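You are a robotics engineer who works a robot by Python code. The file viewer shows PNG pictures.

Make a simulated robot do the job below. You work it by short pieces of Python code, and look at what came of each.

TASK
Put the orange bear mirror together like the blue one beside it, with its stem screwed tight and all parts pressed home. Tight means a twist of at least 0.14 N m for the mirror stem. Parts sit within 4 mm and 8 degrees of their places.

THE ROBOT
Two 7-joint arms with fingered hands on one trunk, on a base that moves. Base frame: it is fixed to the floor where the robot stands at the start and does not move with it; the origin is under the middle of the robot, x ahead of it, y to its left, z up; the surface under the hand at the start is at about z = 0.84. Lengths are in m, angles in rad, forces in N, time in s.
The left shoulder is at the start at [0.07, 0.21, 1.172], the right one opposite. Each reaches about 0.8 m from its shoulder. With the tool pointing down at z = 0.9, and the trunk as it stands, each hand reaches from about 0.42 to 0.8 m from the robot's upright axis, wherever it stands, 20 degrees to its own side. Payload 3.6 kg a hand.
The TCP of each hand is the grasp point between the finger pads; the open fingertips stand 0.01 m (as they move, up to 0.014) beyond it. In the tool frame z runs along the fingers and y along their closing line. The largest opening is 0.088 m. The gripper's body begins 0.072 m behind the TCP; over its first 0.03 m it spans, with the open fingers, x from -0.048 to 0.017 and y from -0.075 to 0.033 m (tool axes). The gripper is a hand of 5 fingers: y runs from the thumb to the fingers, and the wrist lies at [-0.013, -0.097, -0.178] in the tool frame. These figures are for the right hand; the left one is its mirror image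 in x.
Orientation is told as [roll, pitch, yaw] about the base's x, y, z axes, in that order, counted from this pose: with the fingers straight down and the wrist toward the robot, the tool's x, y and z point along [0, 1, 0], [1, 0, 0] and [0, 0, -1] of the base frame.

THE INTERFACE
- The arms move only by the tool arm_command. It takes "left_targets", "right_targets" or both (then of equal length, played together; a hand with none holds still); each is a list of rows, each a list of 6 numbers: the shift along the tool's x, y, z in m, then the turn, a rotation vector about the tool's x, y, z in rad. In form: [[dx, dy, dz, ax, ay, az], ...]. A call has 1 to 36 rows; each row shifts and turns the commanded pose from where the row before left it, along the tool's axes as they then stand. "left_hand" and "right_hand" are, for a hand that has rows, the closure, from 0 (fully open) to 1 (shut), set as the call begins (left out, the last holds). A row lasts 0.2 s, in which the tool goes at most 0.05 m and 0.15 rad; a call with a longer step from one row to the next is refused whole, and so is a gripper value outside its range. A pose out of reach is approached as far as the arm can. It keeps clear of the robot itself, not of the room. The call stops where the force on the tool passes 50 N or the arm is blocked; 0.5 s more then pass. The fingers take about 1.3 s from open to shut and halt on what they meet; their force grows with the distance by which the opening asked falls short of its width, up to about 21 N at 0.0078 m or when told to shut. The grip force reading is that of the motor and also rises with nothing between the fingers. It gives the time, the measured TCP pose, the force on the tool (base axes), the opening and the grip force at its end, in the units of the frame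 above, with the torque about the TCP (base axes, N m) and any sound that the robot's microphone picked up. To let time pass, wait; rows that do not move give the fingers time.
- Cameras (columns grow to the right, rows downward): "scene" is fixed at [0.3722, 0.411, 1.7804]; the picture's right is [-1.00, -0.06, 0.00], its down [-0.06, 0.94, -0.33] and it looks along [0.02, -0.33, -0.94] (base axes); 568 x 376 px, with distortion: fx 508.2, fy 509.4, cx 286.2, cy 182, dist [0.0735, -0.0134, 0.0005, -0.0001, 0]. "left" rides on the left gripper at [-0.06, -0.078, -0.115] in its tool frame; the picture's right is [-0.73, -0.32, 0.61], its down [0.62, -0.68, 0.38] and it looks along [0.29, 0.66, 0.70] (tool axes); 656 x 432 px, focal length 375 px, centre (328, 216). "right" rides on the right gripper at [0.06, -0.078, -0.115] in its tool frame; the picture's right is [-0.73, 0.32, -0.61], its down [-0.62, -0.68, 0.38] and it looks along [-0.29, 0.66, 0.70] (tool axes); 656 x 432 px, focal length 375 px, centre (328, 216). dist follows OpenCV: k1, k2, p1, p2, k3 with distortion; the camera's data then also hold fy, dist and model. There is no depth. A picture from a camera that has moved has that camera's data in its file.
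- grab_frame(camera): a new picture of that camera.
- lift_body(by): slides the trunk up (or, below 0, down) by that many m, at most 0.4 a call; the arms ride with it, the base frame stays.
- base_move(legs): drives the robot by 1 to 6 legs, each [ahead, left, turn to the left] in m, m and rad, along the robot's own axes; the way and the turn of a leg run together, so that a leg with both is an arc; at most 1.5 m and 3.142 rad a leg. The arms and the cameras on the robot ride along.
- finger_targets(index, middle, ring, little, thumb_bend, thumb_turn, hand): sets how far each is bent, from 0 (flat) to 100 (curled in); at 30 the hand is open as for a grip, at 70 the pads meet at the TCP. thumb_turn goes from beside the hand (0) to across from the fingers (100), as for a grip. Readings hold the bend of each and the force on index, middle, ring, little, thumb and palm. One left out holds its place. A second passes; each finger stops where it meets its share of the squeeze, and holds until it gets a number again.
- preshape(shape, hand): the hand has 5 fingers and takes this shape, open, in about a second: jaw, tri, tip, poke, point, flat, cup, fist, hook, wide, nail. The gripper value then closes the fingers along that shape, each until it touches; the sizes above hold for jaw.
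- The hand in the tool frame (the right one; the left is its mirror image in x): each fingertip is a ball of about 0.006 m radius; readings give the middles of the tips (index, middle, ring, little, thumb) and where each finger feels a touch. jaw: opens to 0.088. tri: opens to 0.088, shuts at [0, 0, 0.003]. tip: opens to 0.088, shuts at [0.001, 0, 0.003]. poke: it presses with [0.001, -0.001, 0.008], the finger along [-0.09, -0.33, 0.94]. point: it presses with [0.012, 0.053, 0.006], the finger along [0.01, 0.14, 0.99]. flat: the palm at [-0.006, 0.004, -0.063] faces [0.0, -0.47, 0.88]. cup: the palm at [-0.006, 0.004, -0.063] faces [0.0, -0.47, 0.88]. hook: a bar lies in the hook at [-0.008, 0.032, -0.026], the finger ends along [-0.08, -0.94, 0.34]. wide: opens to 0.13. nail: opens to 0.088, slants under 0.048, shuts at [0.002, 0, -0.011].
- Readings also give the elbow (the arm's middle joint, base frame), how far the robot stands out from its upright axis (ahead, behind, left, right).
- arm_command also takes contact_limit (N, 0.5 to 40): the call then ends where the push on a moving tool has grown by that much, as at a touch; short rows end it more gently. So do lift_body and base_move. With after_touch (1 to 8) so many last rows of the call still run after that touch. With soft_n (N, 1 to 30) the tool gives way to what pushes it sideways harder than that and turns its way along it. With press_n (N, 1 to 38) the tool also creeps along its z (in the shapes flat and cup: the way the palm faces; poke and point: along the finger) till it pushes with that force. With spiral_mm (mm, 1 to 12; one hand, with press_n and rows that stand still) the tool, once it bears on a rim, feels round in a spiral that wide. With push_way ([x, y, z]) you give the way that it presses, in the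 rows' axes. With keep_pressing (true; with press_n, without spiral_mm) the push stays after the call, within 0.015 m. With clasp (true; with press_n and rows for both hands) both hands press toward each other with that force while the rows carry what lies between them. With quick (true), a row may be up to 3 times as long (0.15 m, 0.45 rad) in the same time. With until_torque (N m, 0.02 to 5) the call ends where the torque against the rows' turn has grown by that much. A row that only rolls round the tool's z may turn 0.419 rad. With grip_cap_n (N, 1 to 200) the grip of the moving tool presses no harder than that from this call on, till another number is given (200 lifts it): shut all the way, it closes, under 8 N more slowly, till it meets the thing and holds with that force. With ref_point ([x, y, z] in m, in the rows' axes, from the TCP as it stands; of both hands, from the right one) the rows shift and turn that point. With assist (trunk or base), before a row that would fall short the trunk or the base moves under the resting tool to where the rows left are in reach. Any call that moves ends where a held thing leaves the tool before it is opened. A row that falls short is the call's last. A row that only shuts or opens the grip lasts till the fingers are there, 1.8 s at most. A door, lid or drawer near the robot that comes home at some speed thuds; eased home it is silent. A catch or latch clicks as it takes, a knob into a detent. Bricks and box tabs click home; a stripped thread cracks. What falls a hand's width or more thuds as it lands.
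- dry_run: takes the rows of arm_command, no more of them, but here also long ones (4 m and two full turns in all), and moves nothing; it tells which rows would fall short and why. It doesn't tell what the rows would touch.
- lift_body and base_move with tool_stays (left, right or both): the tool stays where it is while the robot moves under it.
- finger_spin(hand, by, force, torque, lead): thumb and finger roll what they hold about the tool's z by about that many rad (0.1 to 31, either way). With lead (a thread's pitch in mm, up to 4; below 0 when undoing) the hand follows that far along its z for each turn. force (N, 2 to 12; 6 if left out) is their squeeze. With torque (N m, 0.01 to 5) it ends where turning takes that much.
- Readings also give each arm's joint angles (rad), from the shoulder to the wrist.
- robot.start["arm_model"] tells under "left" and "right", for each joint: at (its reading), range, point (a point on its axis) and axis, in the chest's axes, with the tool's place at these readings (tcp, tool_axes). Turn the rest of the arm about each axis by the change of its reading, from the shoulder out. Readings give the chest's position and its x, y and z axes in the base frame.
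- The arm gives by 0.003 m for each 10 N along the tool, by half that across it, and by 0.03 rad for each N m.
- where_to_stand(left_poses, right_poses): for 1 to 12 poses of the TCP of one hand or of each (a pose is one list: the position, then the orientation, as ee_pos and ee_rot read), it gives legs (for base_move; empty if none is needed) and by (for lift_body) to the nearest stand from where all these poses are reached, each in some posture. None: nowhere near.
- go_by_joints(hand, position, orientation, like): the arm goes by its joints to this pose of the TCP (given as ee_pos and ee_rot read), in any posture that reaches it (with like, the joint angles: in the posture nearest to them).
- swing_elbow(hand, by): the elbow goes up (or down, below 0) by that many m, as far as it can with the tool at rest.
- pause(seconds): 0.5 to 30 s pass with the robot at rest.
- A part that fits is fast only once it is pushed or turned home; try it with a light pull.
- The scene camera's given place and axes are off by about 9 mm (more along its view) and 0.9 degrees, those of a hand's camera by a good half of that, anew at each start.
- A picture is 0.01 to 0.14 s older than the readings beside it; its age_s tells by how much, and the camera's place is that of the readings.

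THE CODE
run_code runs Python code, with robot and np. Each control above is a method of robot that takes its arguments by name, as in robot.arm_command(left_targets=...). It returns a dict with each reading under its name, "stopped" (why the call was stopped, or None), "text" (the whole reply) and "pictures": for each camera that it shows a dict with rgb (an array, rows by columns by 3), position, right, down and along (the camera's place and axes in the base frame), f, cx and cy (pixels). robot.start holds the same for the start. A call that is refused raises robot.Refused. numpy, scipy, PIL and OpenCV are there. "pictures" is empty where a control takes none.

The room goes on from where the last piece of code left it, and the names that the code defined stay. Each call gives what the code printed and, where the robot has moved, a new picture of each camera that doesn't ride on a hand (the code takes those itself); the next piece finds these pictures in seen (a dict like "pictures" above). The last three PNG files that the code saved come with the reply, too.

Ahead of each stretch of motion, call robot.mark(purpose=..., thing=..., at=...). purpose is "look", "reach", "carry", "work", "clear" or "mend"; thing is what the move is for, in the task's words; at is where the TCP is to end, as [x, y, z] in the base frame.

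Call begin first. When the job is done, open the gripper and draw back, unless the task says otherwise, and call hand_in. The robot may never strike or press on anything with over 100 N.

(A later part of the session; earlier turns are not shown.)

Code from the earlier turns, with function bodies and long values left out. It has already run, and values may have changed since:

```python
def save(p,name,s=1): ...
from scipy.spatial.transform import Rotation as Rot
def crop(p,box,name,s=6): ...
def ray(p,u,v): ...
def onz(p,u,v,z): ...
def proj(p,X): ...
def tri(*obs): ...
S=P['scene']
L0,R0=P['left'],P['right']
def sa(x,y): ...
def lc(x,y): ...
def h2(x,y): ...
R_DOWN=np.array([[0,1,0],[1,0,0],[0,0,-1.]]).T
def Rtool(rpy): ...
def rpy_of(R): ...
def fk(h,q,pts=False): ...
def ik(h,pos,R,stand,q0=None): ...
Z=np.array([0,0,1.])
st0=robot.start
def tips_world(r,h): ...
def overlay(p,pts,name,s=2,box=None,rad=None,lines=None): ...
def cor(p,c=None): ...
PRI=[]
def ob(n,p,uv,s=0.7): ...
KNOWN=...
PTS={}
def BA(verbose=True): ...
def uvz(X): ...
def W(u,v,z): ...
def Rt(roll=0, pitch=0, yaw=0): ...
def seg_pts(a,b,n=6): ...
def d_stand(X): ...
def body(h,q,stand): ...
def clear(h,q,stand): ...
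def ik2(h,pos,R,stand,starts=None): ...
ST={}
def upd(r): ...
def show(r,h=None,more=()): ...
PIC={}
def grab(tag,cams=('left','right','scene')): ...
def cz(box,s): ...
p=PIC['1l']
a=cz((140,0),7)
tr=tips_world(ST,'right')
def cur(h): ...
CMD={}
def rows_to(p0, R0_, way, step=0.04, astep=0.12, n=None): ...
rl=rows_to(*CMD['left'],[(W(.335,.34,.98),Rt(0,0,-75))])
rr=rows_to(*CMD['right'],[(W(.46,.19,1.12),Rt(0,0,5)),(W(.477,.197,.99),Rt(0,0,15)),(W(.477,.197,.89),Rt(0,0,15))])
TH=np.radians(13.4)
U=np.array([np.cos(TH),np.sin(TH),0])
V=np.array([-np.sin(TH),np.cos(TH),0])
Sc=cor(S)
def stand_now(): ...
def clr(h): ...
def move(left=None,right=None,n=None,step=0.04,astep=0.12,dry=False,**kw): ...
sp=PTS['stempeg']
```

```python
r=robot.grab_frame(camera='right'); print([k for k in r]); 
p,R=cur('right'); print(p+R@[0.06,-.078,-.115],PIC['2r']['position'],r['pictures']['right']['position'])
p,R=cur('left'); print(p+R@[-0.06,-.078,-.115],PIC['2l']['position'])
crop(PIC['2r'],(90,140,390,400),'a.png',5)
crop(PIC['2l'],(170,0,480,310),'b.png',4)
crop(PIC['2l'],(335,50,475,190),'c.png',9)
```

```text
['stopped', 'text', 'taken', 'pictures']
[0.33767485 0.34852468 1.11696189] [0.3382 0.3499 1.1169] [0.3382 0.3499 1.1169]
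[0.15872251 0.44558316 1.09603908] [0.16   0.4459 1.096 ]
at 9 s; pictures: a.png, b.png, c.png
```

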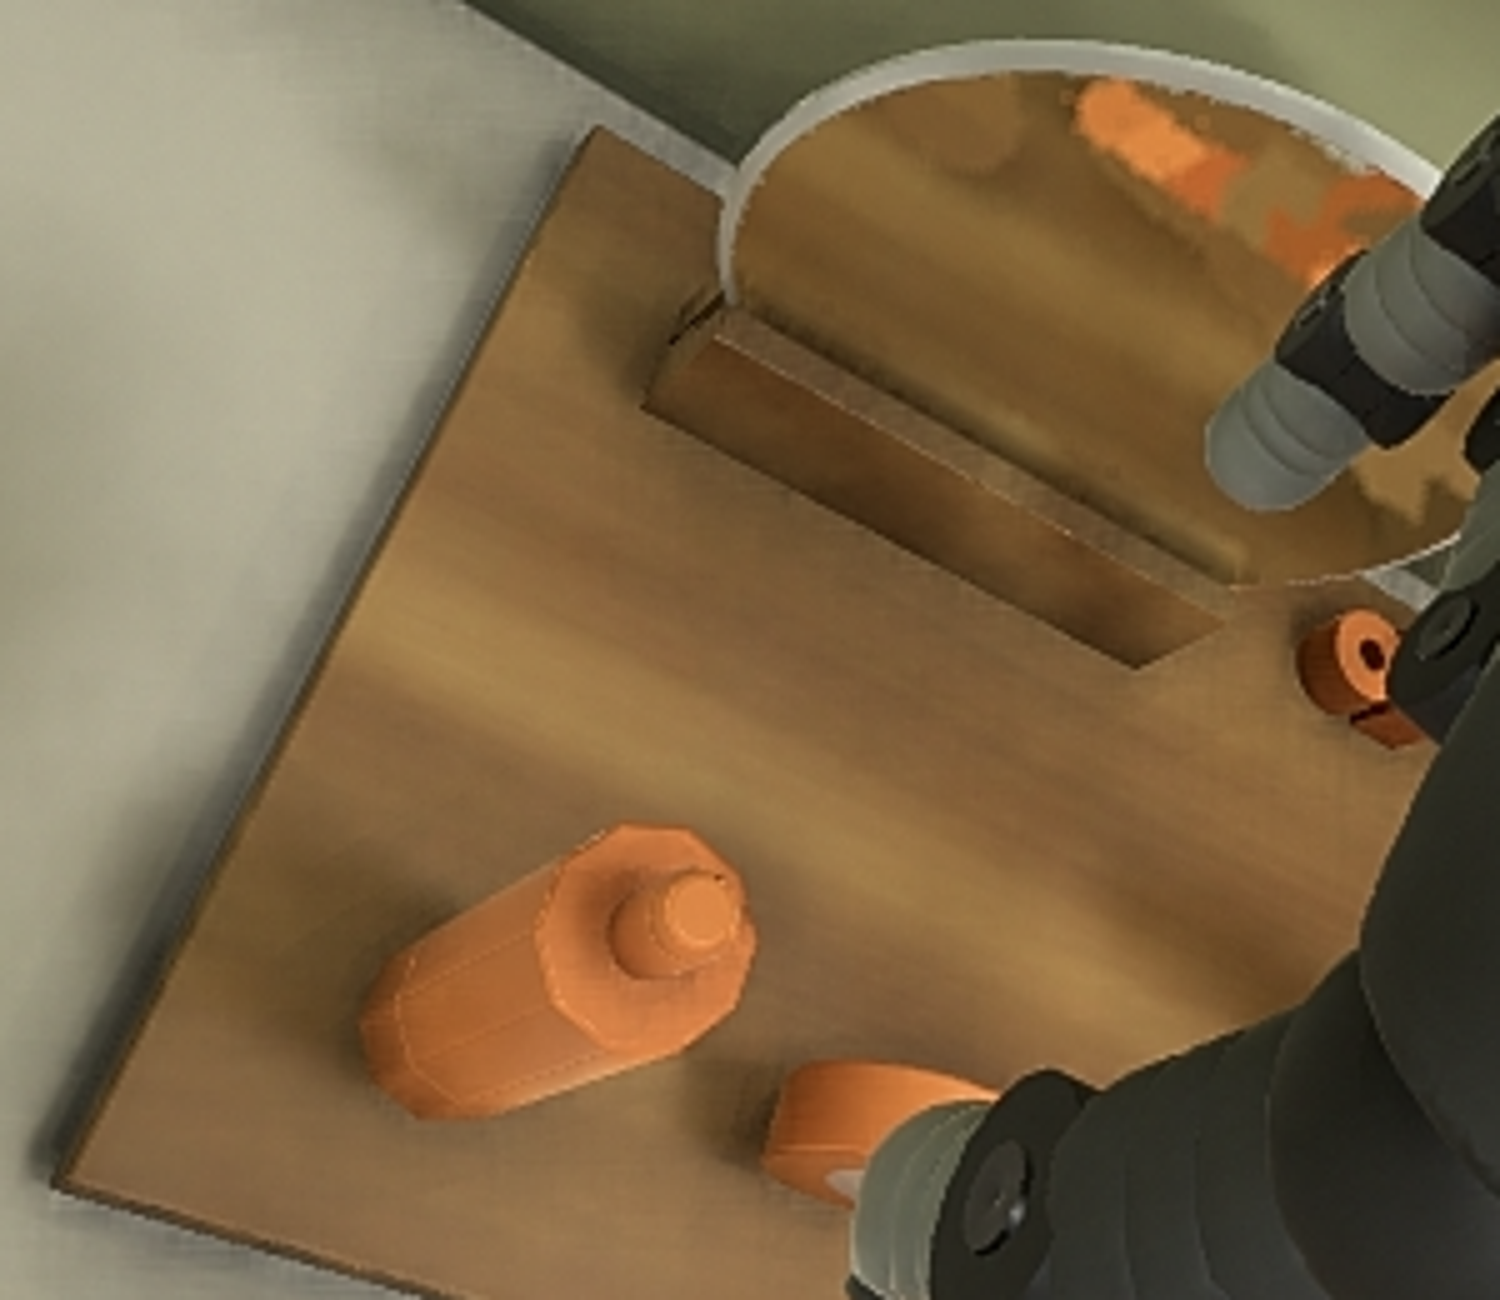

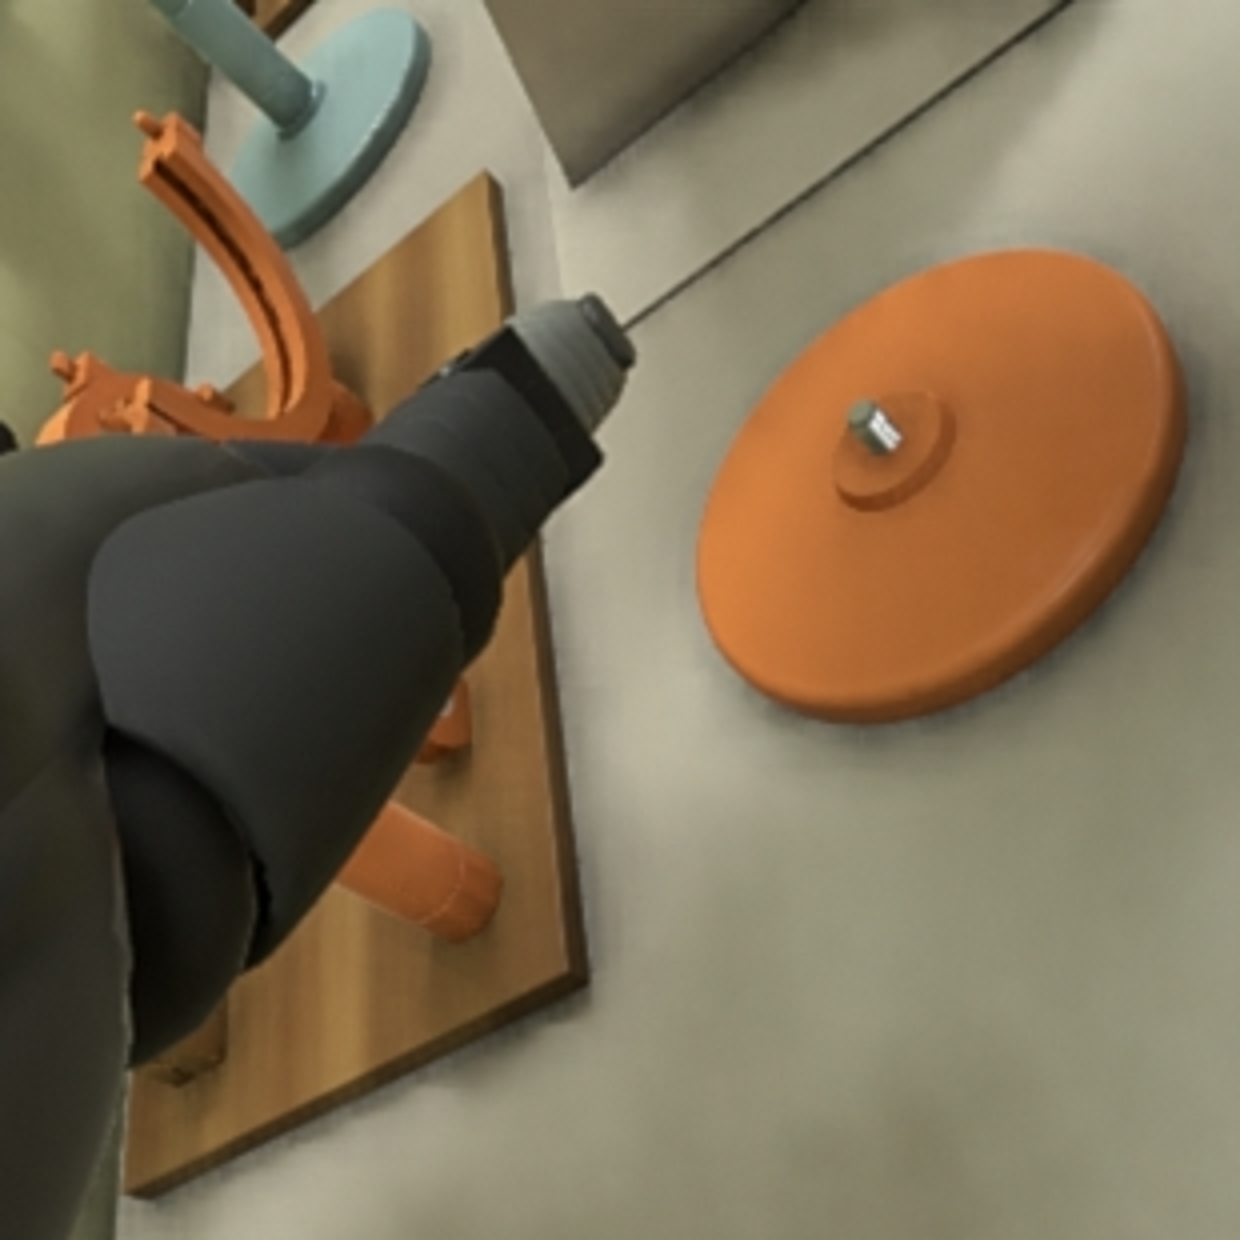

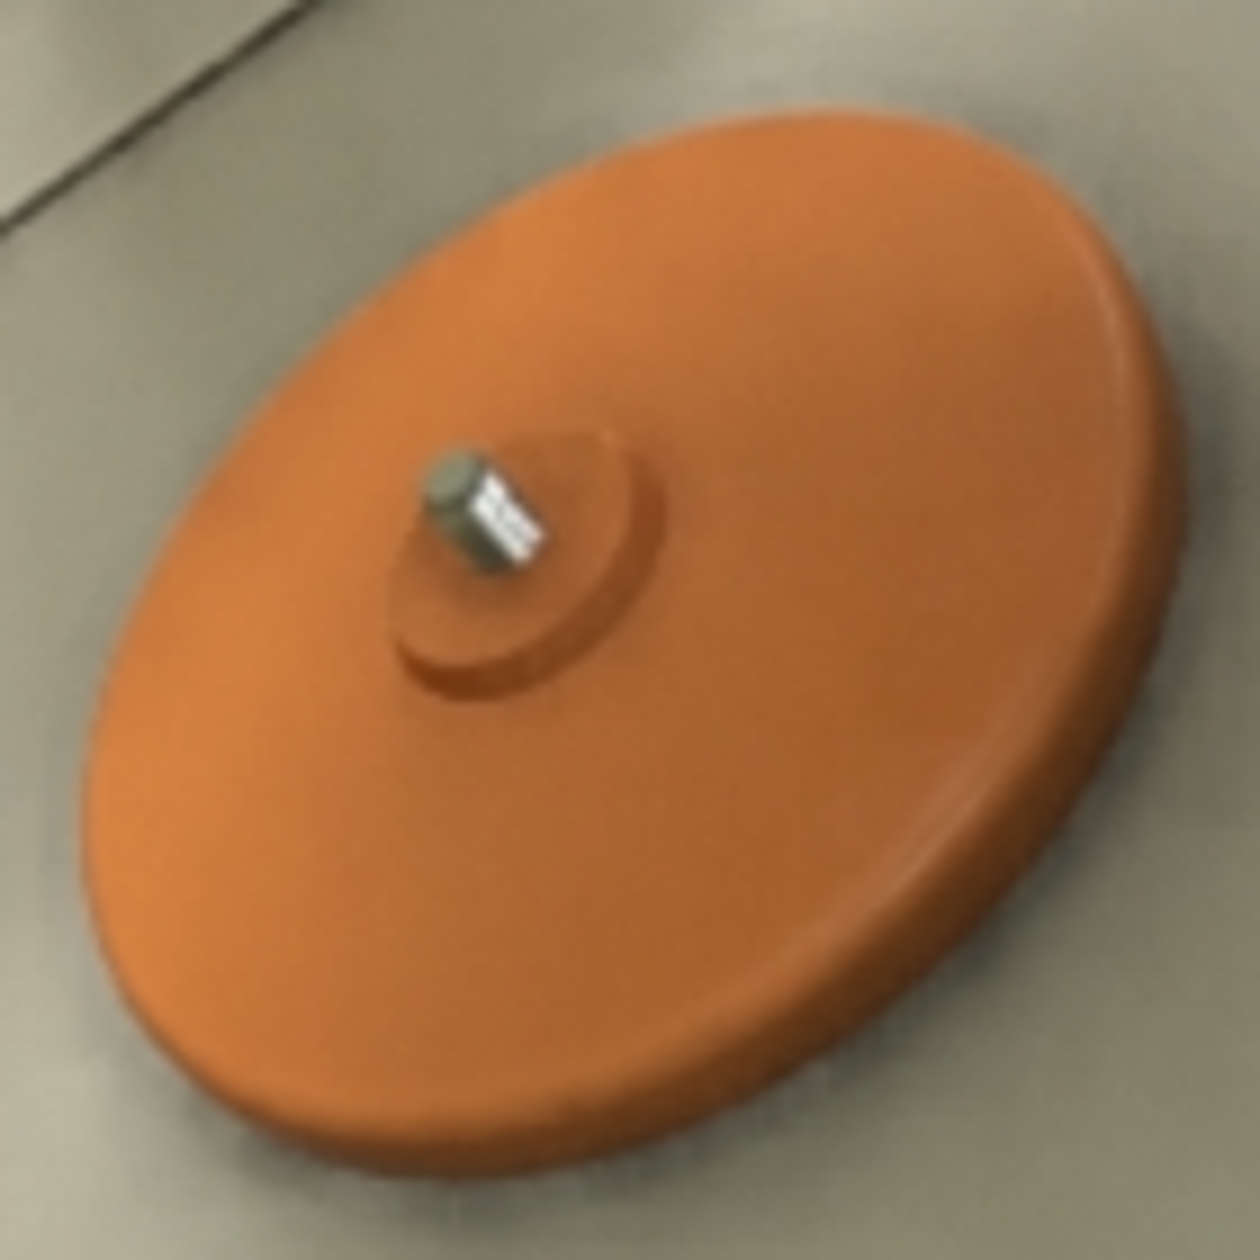

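```python
a=cz((90,140),5);p=PIC['2r']
for n,xy in dict(b4=(596,125),b3=(67,1182),rackL=(642,407),rackLt=(715,336),rackR=(1137,668),upL=(1372,654),stempeg=(702,908),stemtop=(647,936)).items(): ob(n,p,a(*xy),1.0)
def tipw(p,h,i):
    # fingertip in the world, by way of the picture's own camera pose
    sx=1 if h=='right' else -1
    r=p['st'];R=Rtool(r[h+'_ee_rot']); T=np.array(p['position'])-R@[0.06*sx,-.078,-.115]
    return T+R@np.array(r[h+'_fingertips'][i])
KNOWN.append((p,tipw(p,'right',0),*a(1268,448),1.5))
ob('stemtop',L0,lc(702,852),1.0)
a=cz((170,0),4);p=PIC['2l']
for n,xy in dict(b2=(487,171),b3=(570,975),b3b=(587,986),b4=(127,1188),lowR=(141,118),gus=(573,190)).items(): ob(n,p,a(*xy),1.0)
ob('gus',S,(266.3,160.3),1.0)
a=cz((335,50),9); ob('stud',p,a(452,482),.8); ob('boss',p,a(512,548),.8)
a=cz((280,215),10); ob('stud',S,a(484,433),.6); ob('boss',S,a(481,448),.6)
PRI.append(lambda X:list((X['stud']-X['boss'])[:2]/0.0002)+list((X['b3']-X['b3b'])[:2]/0.0003)+list((X['stempeg']-X['stemtop'])[:2]/0.0002))
a=cz((0,0),3);p=PIC['2s'];tl=tips_world(p['st'],'left')
for i,xy in {0:(1027,966),1:(988,962),3:(940,1045)}.items(): KNOWN.append((p,tl[i],*a(*xy),1.2))
BA()
def circ(c,r,n=40,ax=None):
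    e1,e2=(U,V) if ax is None else (V,Z)
    return [np.array(c)+r*(np.cos(t)*e1+np.sin(t)*e2) for t in np.linspace(0,2*np.pi,n+1)]
pr=cor(PIC['2r']);a=cz((90,140),5)
print([round(np.linalg.norm(onz(pr,*a(*xy),PTS['stemtop'][2])-PTS['stemtop']),4) for xy in[(620,824),(686,829),(738,874),(758,940),(737,1003),(683,1046),(612,1047),(555,1002),(535,930),(560,865)]])
c=PTS['stemtop'];zb=PTS['b1'][2]
overlay(pr,[],'a.png',6,(140,280,280,390),lines=[circ(c,.0125),circ([c[0],c[1],zb],.0125),circ(PTS['stempeg'],.004),circ(c,.005)])
c=PTS['boss'];zt=PTS['b3b'][2]
overlay(cor(PIC['2l']),[],'b.png',8,(335,50,475,190),lines=[circ(c,.014),circ(c,.004),circ(PTS['stud'],.003),circ([c[0],c[1],zt],.06),circ([c[0],c[1],zt+.012],.06)])
```

```text
cost 33.743692113618735
scene [ 5.5 -7.   4.8] [ 0.58  0.48 -1.22] sd [3.2 3.2 2. ]
left [-5.4  7.2 -3.7] [-0.18 -0.18  0.03] sd [0.8 0.8 1. ]
right [-1.2  3.   9.8] [0.97 0.59 0.41] sd [0.5 0.7 1.2]
stempeg [0.4228 0.2946 0.9215] uv 0.4795 0.1886 sd [1.4 0.9 3.5] [(-0.1, 0.1), (0.2, -0.2), (-0.1, 0.2)]
upL [0.5642 0.1904 0.8637] uv 0.5929 0.0545 sd [1.3 0.9 1.7] [(0.1, 0.0), (-0.0, -0.0), (0.0, -0.2), (-0.0, 0.3)]
b4 [0.5502 0.36   0.8503] uv 0.6187 0.2227 sd [1.  0.7 1.2] [(-0.3, 0.2), (-0.8, 0.5), (0.1, -0.1), (0.5, -1.3), (-0.3, 1.3), (-0.7, 2.5)]
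b3 [0.3855 0.322  0.8504] uv 0.4496 0.2239 sd [0.7 0.6 1.2] [(0.2, 0.1), (-0.2, -0.1), (0.2, 0.1), (0.2, -0.0)]
b1 [0.6277 0.0299 0.8504] uv 0.6175 -0.1164 sd [1.3 1.  1.2] [(-0.4, -0.1), (-0.4, 0.7), (0.2, -0.4)]
b2 [ 0.4628 -0.0081  0.8504] uv 0.4483 -0.1151 sd [1.3 1.2 1.2] [(0.0, -0.1), (-0.3, 0.2)]
upR [0.5993 0.0423 0.8637] uv 0.5928 -0.0977 sd [1.2 0.9 1.7] [(-0.0, -0.0), (-0.1, 0.6), (0.0, -0.9)]
lowR [0.527  0.0208 0.9476] uv 0.5174 -0.1019 sd [1. 1. 2.] [(0.1, 0.2), (0.3, 0.4), (-0.3, 0.4)]
lowL [0.4914 0.1689 0.9476] uv 0.5172 0.0504 sd [1.1 1.1 2. ] [(0.3, -0.2), (-0.1, -0.5)]
rackL [0.5131 0.3255 0.8505] uv 0.5746 0.1977 sd [1.  0.7 1.2] [(0.1, -0.5), (0.7, -0.0), (-0.2, 0.3), (-0.0, 0.6)]
rackR [0.5355 0.2281 0.8505] uv 0.5738 0.0978 sd [1.2 0.8 1.2] [(0.2, -0.3), (-0.0, 0.3), (-0.1, 0.6)]
rackLt [0.513  0.3254 0.8762] uv 0.5744 0.1976 sd [1.  0.7 1.4] [(-0.1, -0.6), (0.8, 0.8), (-1.5, -1.4), (-0.4, 1.6)]
stemtop [0.4227 0.2946 0.9079] uv 0.4795 0.1886 sd [1.4 1.  3.7] [(0.2, -0.2), (-0.4, 0.5)]
b3b [0.3855 0.322  0.8439] uv 0.4496 0.2239 sd [0.8 0.6 1.9] [(0.2, -0.5)]
gus [0.4225 0.0232 0.8449] uv 0.4164 -0.0753 sd [1.9 2.7 2.6] [(0.1, -0.1), (-0.1, 0.1)]
stud [0.2929 0.2135 0.8746] uv 0.3344 0.1398 sd [0.8 1.1 1.5] [(0.1, -0.0), (0.2, 0.0)]
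boss [0.2929 0.2135 0.863 ] uv 0.3344 0.1398 sd [0.8 1.1 1.6] [(-0.2, 0.2), (-0.0, -0.2)]
[(0.9, 0.2), (0.9, -0.2), (-0.5, -1.7), (0.2, -2.0), (0.0, -0.1), (0.5, 0.6), (-0.4, -0.0), (-1.9, -4.6), (0.1, -0.7), (0.2, 1.0), (0.5, 0.2), (-1.1, -0.3), (0.1, -0.7)]
[np.float64(0.0125), np.float64(0.0126), np.float64(0.0128), np.float64(0.0131), np.float64(0.0128), np.float64(0.0124), np.float64(0.0122), np.float64(0.0122), np.float64(0.0125), np.float64(0.0124)]
at 9 s; pictures: a.png, b.png
```

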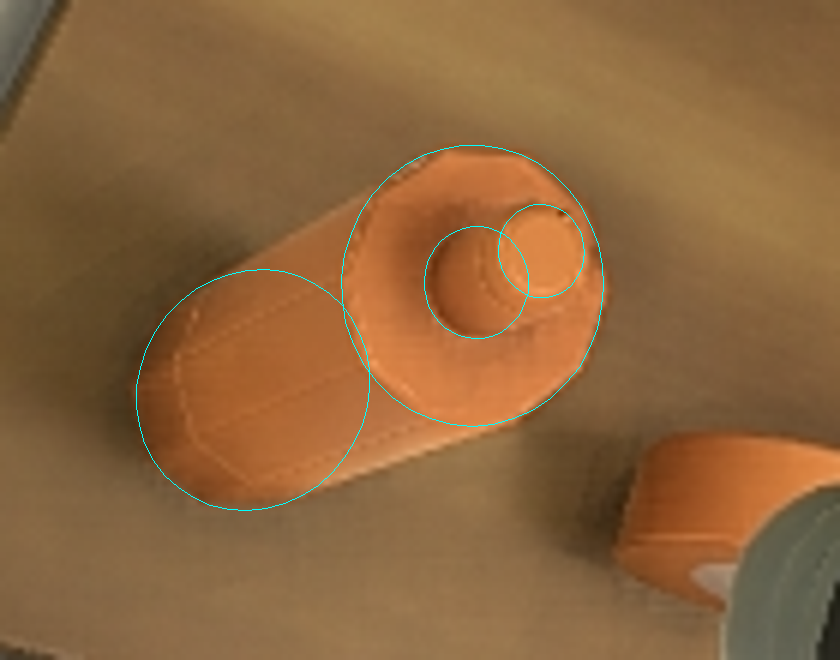

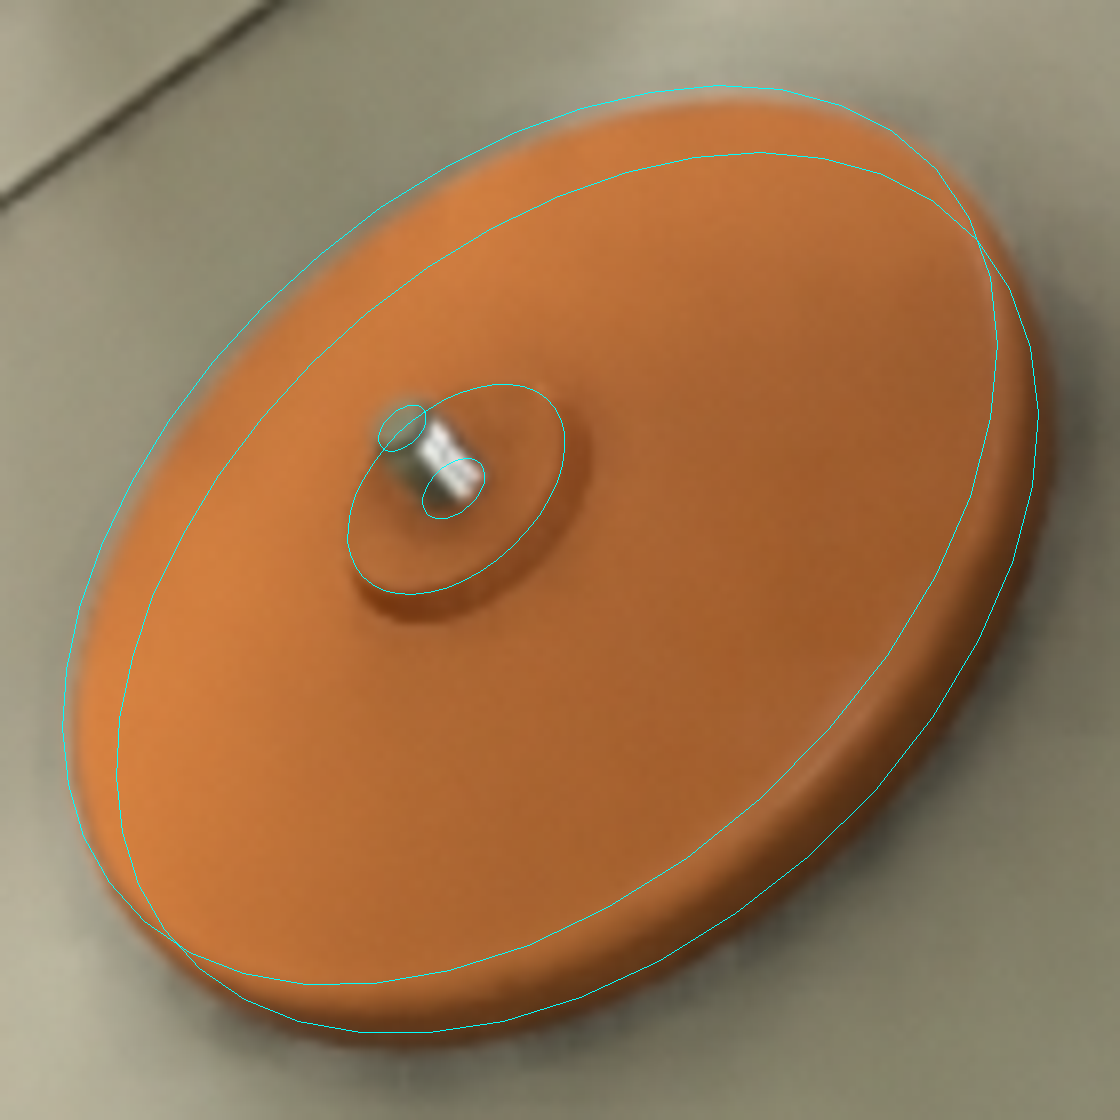

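```python
for h in('left','right'): CMD[h]=cur(h)
BC=PTS['boss'].copy(); sp=PTS['stemtop']
RL=Rt(0,0,-75); tipm=np.array(ST['left_fingertips'][1])
tipT=np.array([BC[0],BC[1],0.861+0.008])-0.040*RL[:,1]
pl=tipT-RL@tipm; print(uvz(pl))
RS=Rt(0,0,-12)
r=move(left=[(pl+[0,0,0.03],RL),(pl,RL)],right=[(np.array([sp[0],sp[1],0.94]),RS),(np.array([sp[0],sp[1],0.90]),RS)],n={'left':[4,3],'right':[3,4]},right_hand=0.5)
print(clr('right'),clr('left'),ST['right_elbow'],ST['left_elbow'],ST['right_fingertips'],ST['left_fingertips'])
grab('3'); save(PIC['3l'],'left.png',2); 
overlay(cor(PIC['3r']),[tipw(PIC['3r'],'right',i) for i in(0,4)],'right.png',2,None,0.006,lines=[circ(sp,.0125),circ([sp[0],sp[1],zb],.0125),circ(PTS['stempeg'],.004)])
```

```text
[0.2916 0.2623 0.8531]
t 12.6 stopped: None
left uvz [0.289  0.2615 0.8514] rpy [  0.2  -0.1 -75.2] F [0.0, 0.1, 0.3] M [-0.01, -0.02, 0.01] gap 0.0001 grip 0.1 ff [0.1, 0.0, 0.0, 0.0, 0.0, 0.0] q [-0.14, 0.939, -0.531, 2.375, 0.733, -0.984, -0.119]
right uvz [0.48   0.1914 0.8969] rpy [ -0.2  -0.1 -12.3] F [0.2, -0.2, 0.0] M [0.02, -0.01, 0.03] gap 0.0439 grip 0.1 ff [0.0, 0.0, 0.0, 0.1, 0.0, 0.1] q [1.323, -0.038, -1.778, 1.417, 0.681, -1.3, 1.59]
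  > left joints allow a turn about the tool's z of: [1.047, -1.396]
  > right joints allow a turn about the tool's z of: [0.698, -1.047]
[0.041 0.115 0.124] [0.376 0.274 0.054] [0.2578, 0.0055, 1.1488] [0.0021, 0.6442, 1.0337] [[-0.0004, 0.0277, 0.0039], [-0.0078, -0.0032, -0.0396], [-0.0214, -0.0055, -0.0461], [-0.031, -0.0077, -0.0519], [-0.0002, -0.0293, 0.003]] [[-0.0086, 0.0795, -0.0188], [0.0089, 0.0891, -0.016], [0.0269, 0.0816, -0.02], [0.0468, 0.0638, -0.0316], [-0.0342, 0.0482, -0.0402]]
at 13 s; pictures: scene, left.png, right.png
```

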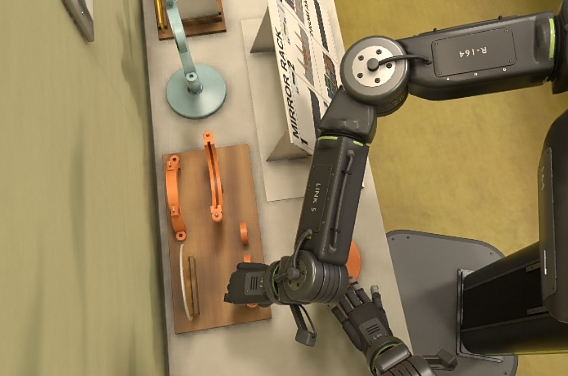

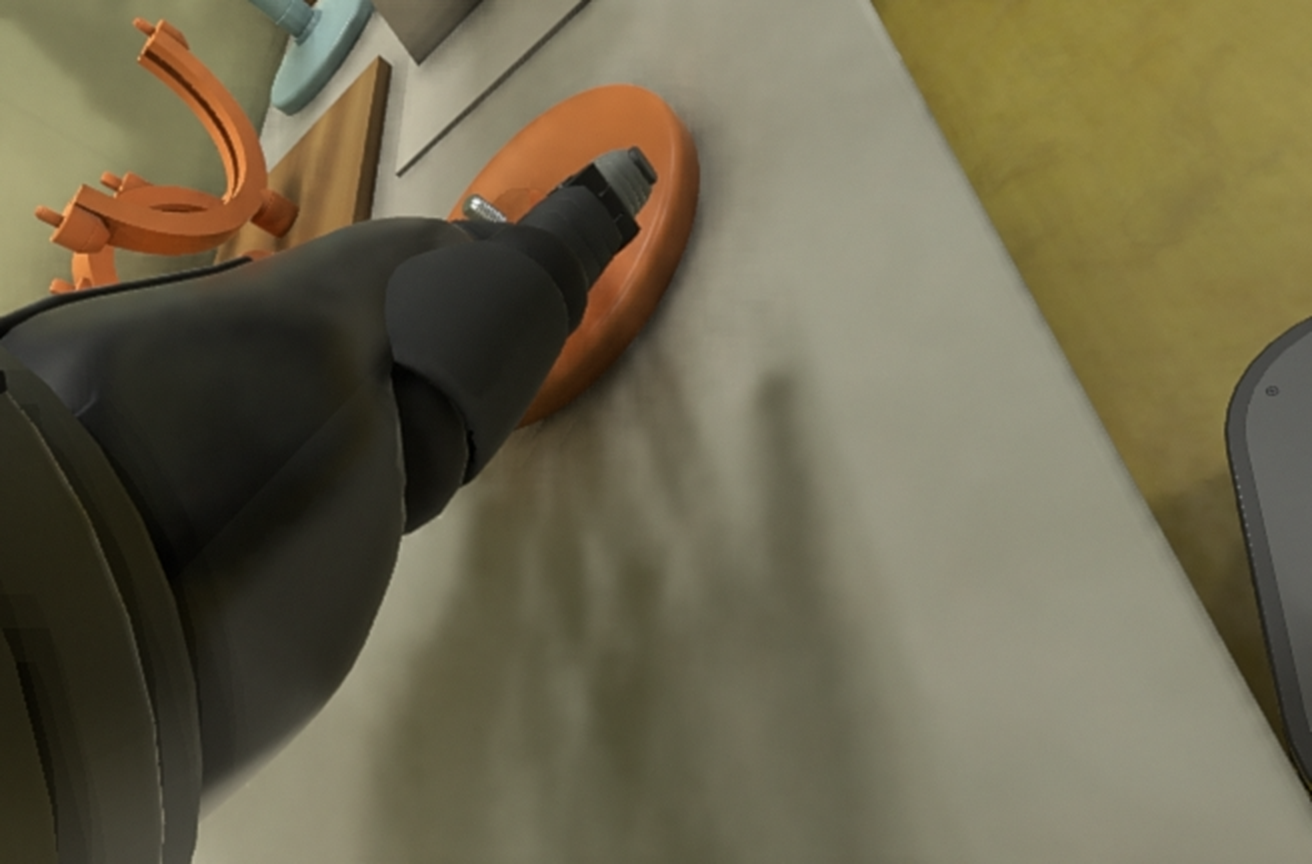

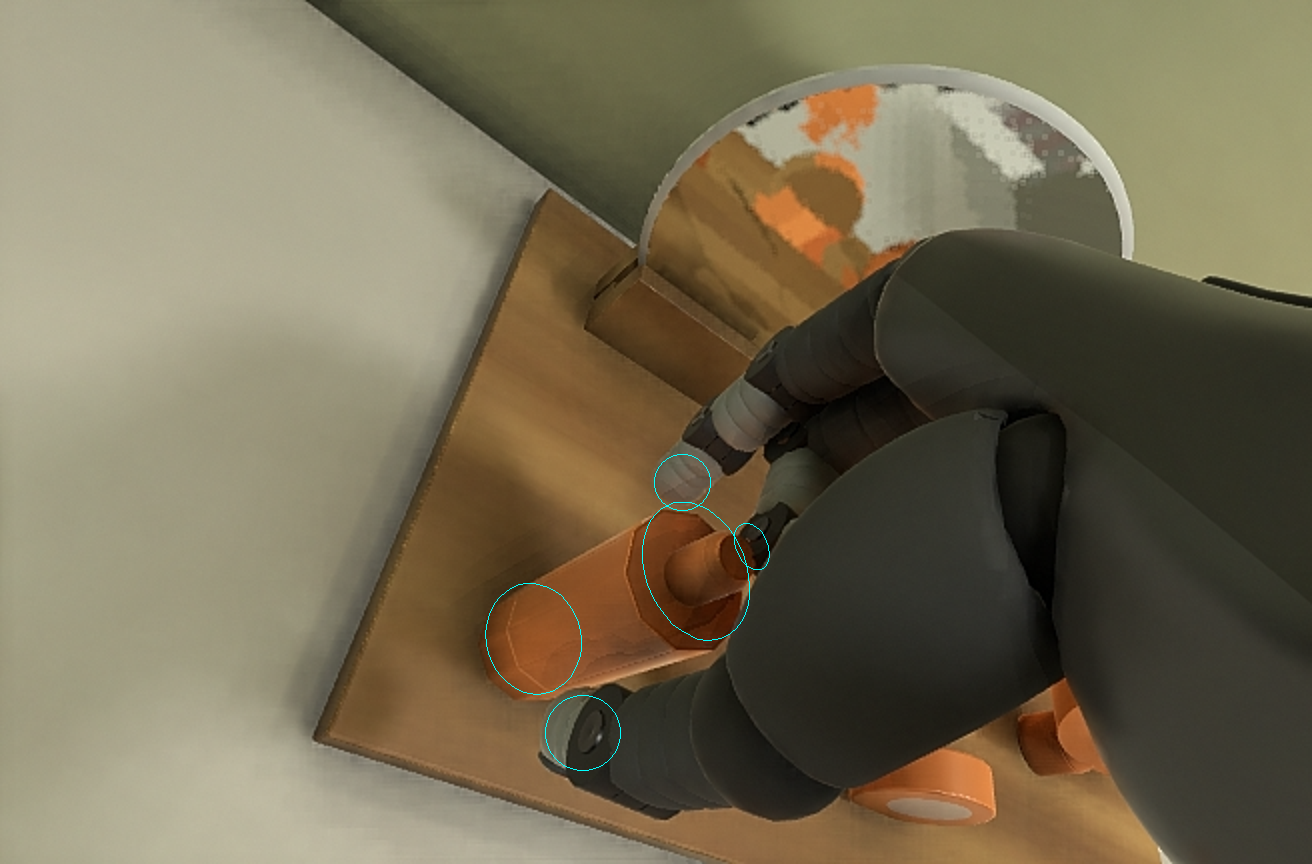

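```python
def picpose(p):
    h=p['cam'];sx=1 if h=='right' else -1
    Rc=np.array([p['right'],p['down'],p['along']]).T
    R=Rc@MOUNT[h].T; uu,_,vt=np.linalg.svd(R);R=uu@vt
    return np.array(p['position'])-R@[0.06*sx,-.078,-.115],R
MOUNT={}
for h,p in(('left',L0),('right',R0)):
    Rc=np.array([p['right'],p['down'],p['along']]).T; MOUNT[h]=Rtool(st0[h+'_ee_rot']).T@Rc; print(MOUNT[h].T.round(4))
def rpyt(R): return np.degrees(Rot.from_matrix(Rot.from_euler('z',-TH).as_matrix()@R@R_DOWN.T).as_euler('xyz')).round(2)
for k in PIC:
    if k[-1]!='s':
        p=PIC[k];T,R=picpose(p);h=p['cam'];print(k,uvz(T),rpyt(R),'|',uvz(np.array(p['st'][h+'_ee_pos'])),rpyt(Rtool(p['st'][h+'_ee_rot'])))
for h,p in(('left',L0),('right',R0)): print(picpose(p)[0]-st0[h+'_ee_pos'])
print(robot.dry_run(right_targets=[[0.]*6])['text'], tips_world(ST,'right').round(4))
crop(PIC['3r'],(140,80,420,400),'a.png',4)
crop(PIC['3l'],(0,0,280,170),'b.png',6)
crop(PIC['3r'],(300,20,600,432),'c.png',3)
```

```text
[[-0.7244 -0.3248  0.6081]
 [ 0.6247 -0.6824  0.3796]
 [ 0.2917  0.6548  0.6972]]
[[-0.7248  0.3224 -0.6088]
 [-0.6251 -0.6794  0.3843]
 [-0.2898  0.6591  0.694 ]]
1l [0.4528 0.4966 1.1609] [ -0.19  -0.14 -17.44] | [0.4519 0.4963 1.1618] [ -0.17   0.06 -17.35]
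1r [0.495  0.0728 1.2086] [ -0.19   0.3  -17.48] | [0.4964 0.0738 1.2088] [ -0.06   0.11 -17.41]
2l [0.3369 0.3362 0.9812] [ -0.33  -0.39 -74.81] | [0.3354 0.3367 0.9808] [ -0.23   0.   -74.99]
2r [0.4739 0.187  1.002 ] [ -0.07  -0.   -11.98] | [0.4735 0.186  1.0021] [ -0.06  -0.06 -11.74]
3l [0.2901 0.2617 0.8499] [  0.1   -0.24 -75.24] | [0.289  0.2615 0.8514] [ 1.700e-01 -6.000e-02 -7.516e+01]
3r [0.4782 0.1914 0.8973] [ -0.13   0.18 -12.41] | [0.48   0.1914 0.8969] [ -0.17  -0.06 -12.25]
[-0.0003698  -0.00054527  0.00067675]
[-0.00125031 -0.00085542 -0.00035577]
every row is in reach
right fingertips at the last pose, as now bent (base frame): [[0.451, 0.298, 0.895], [0.42, 0.29, 0.938], [0.418, 0.276, 0.945], [0.417, 0.266, 0.951], [0.394, 0.297, 0.896]] [[0.4503 0.2975 0.893 ]
 [0.4195 0.2897 0.9365]
 [0.4175 0.276  0.9431]
 [0.4155 0.2664 0.9489]
 [0.3933 0.2966 0.8939]]
at 13 s; pictures: scene, a.png, b.png, c.png
```

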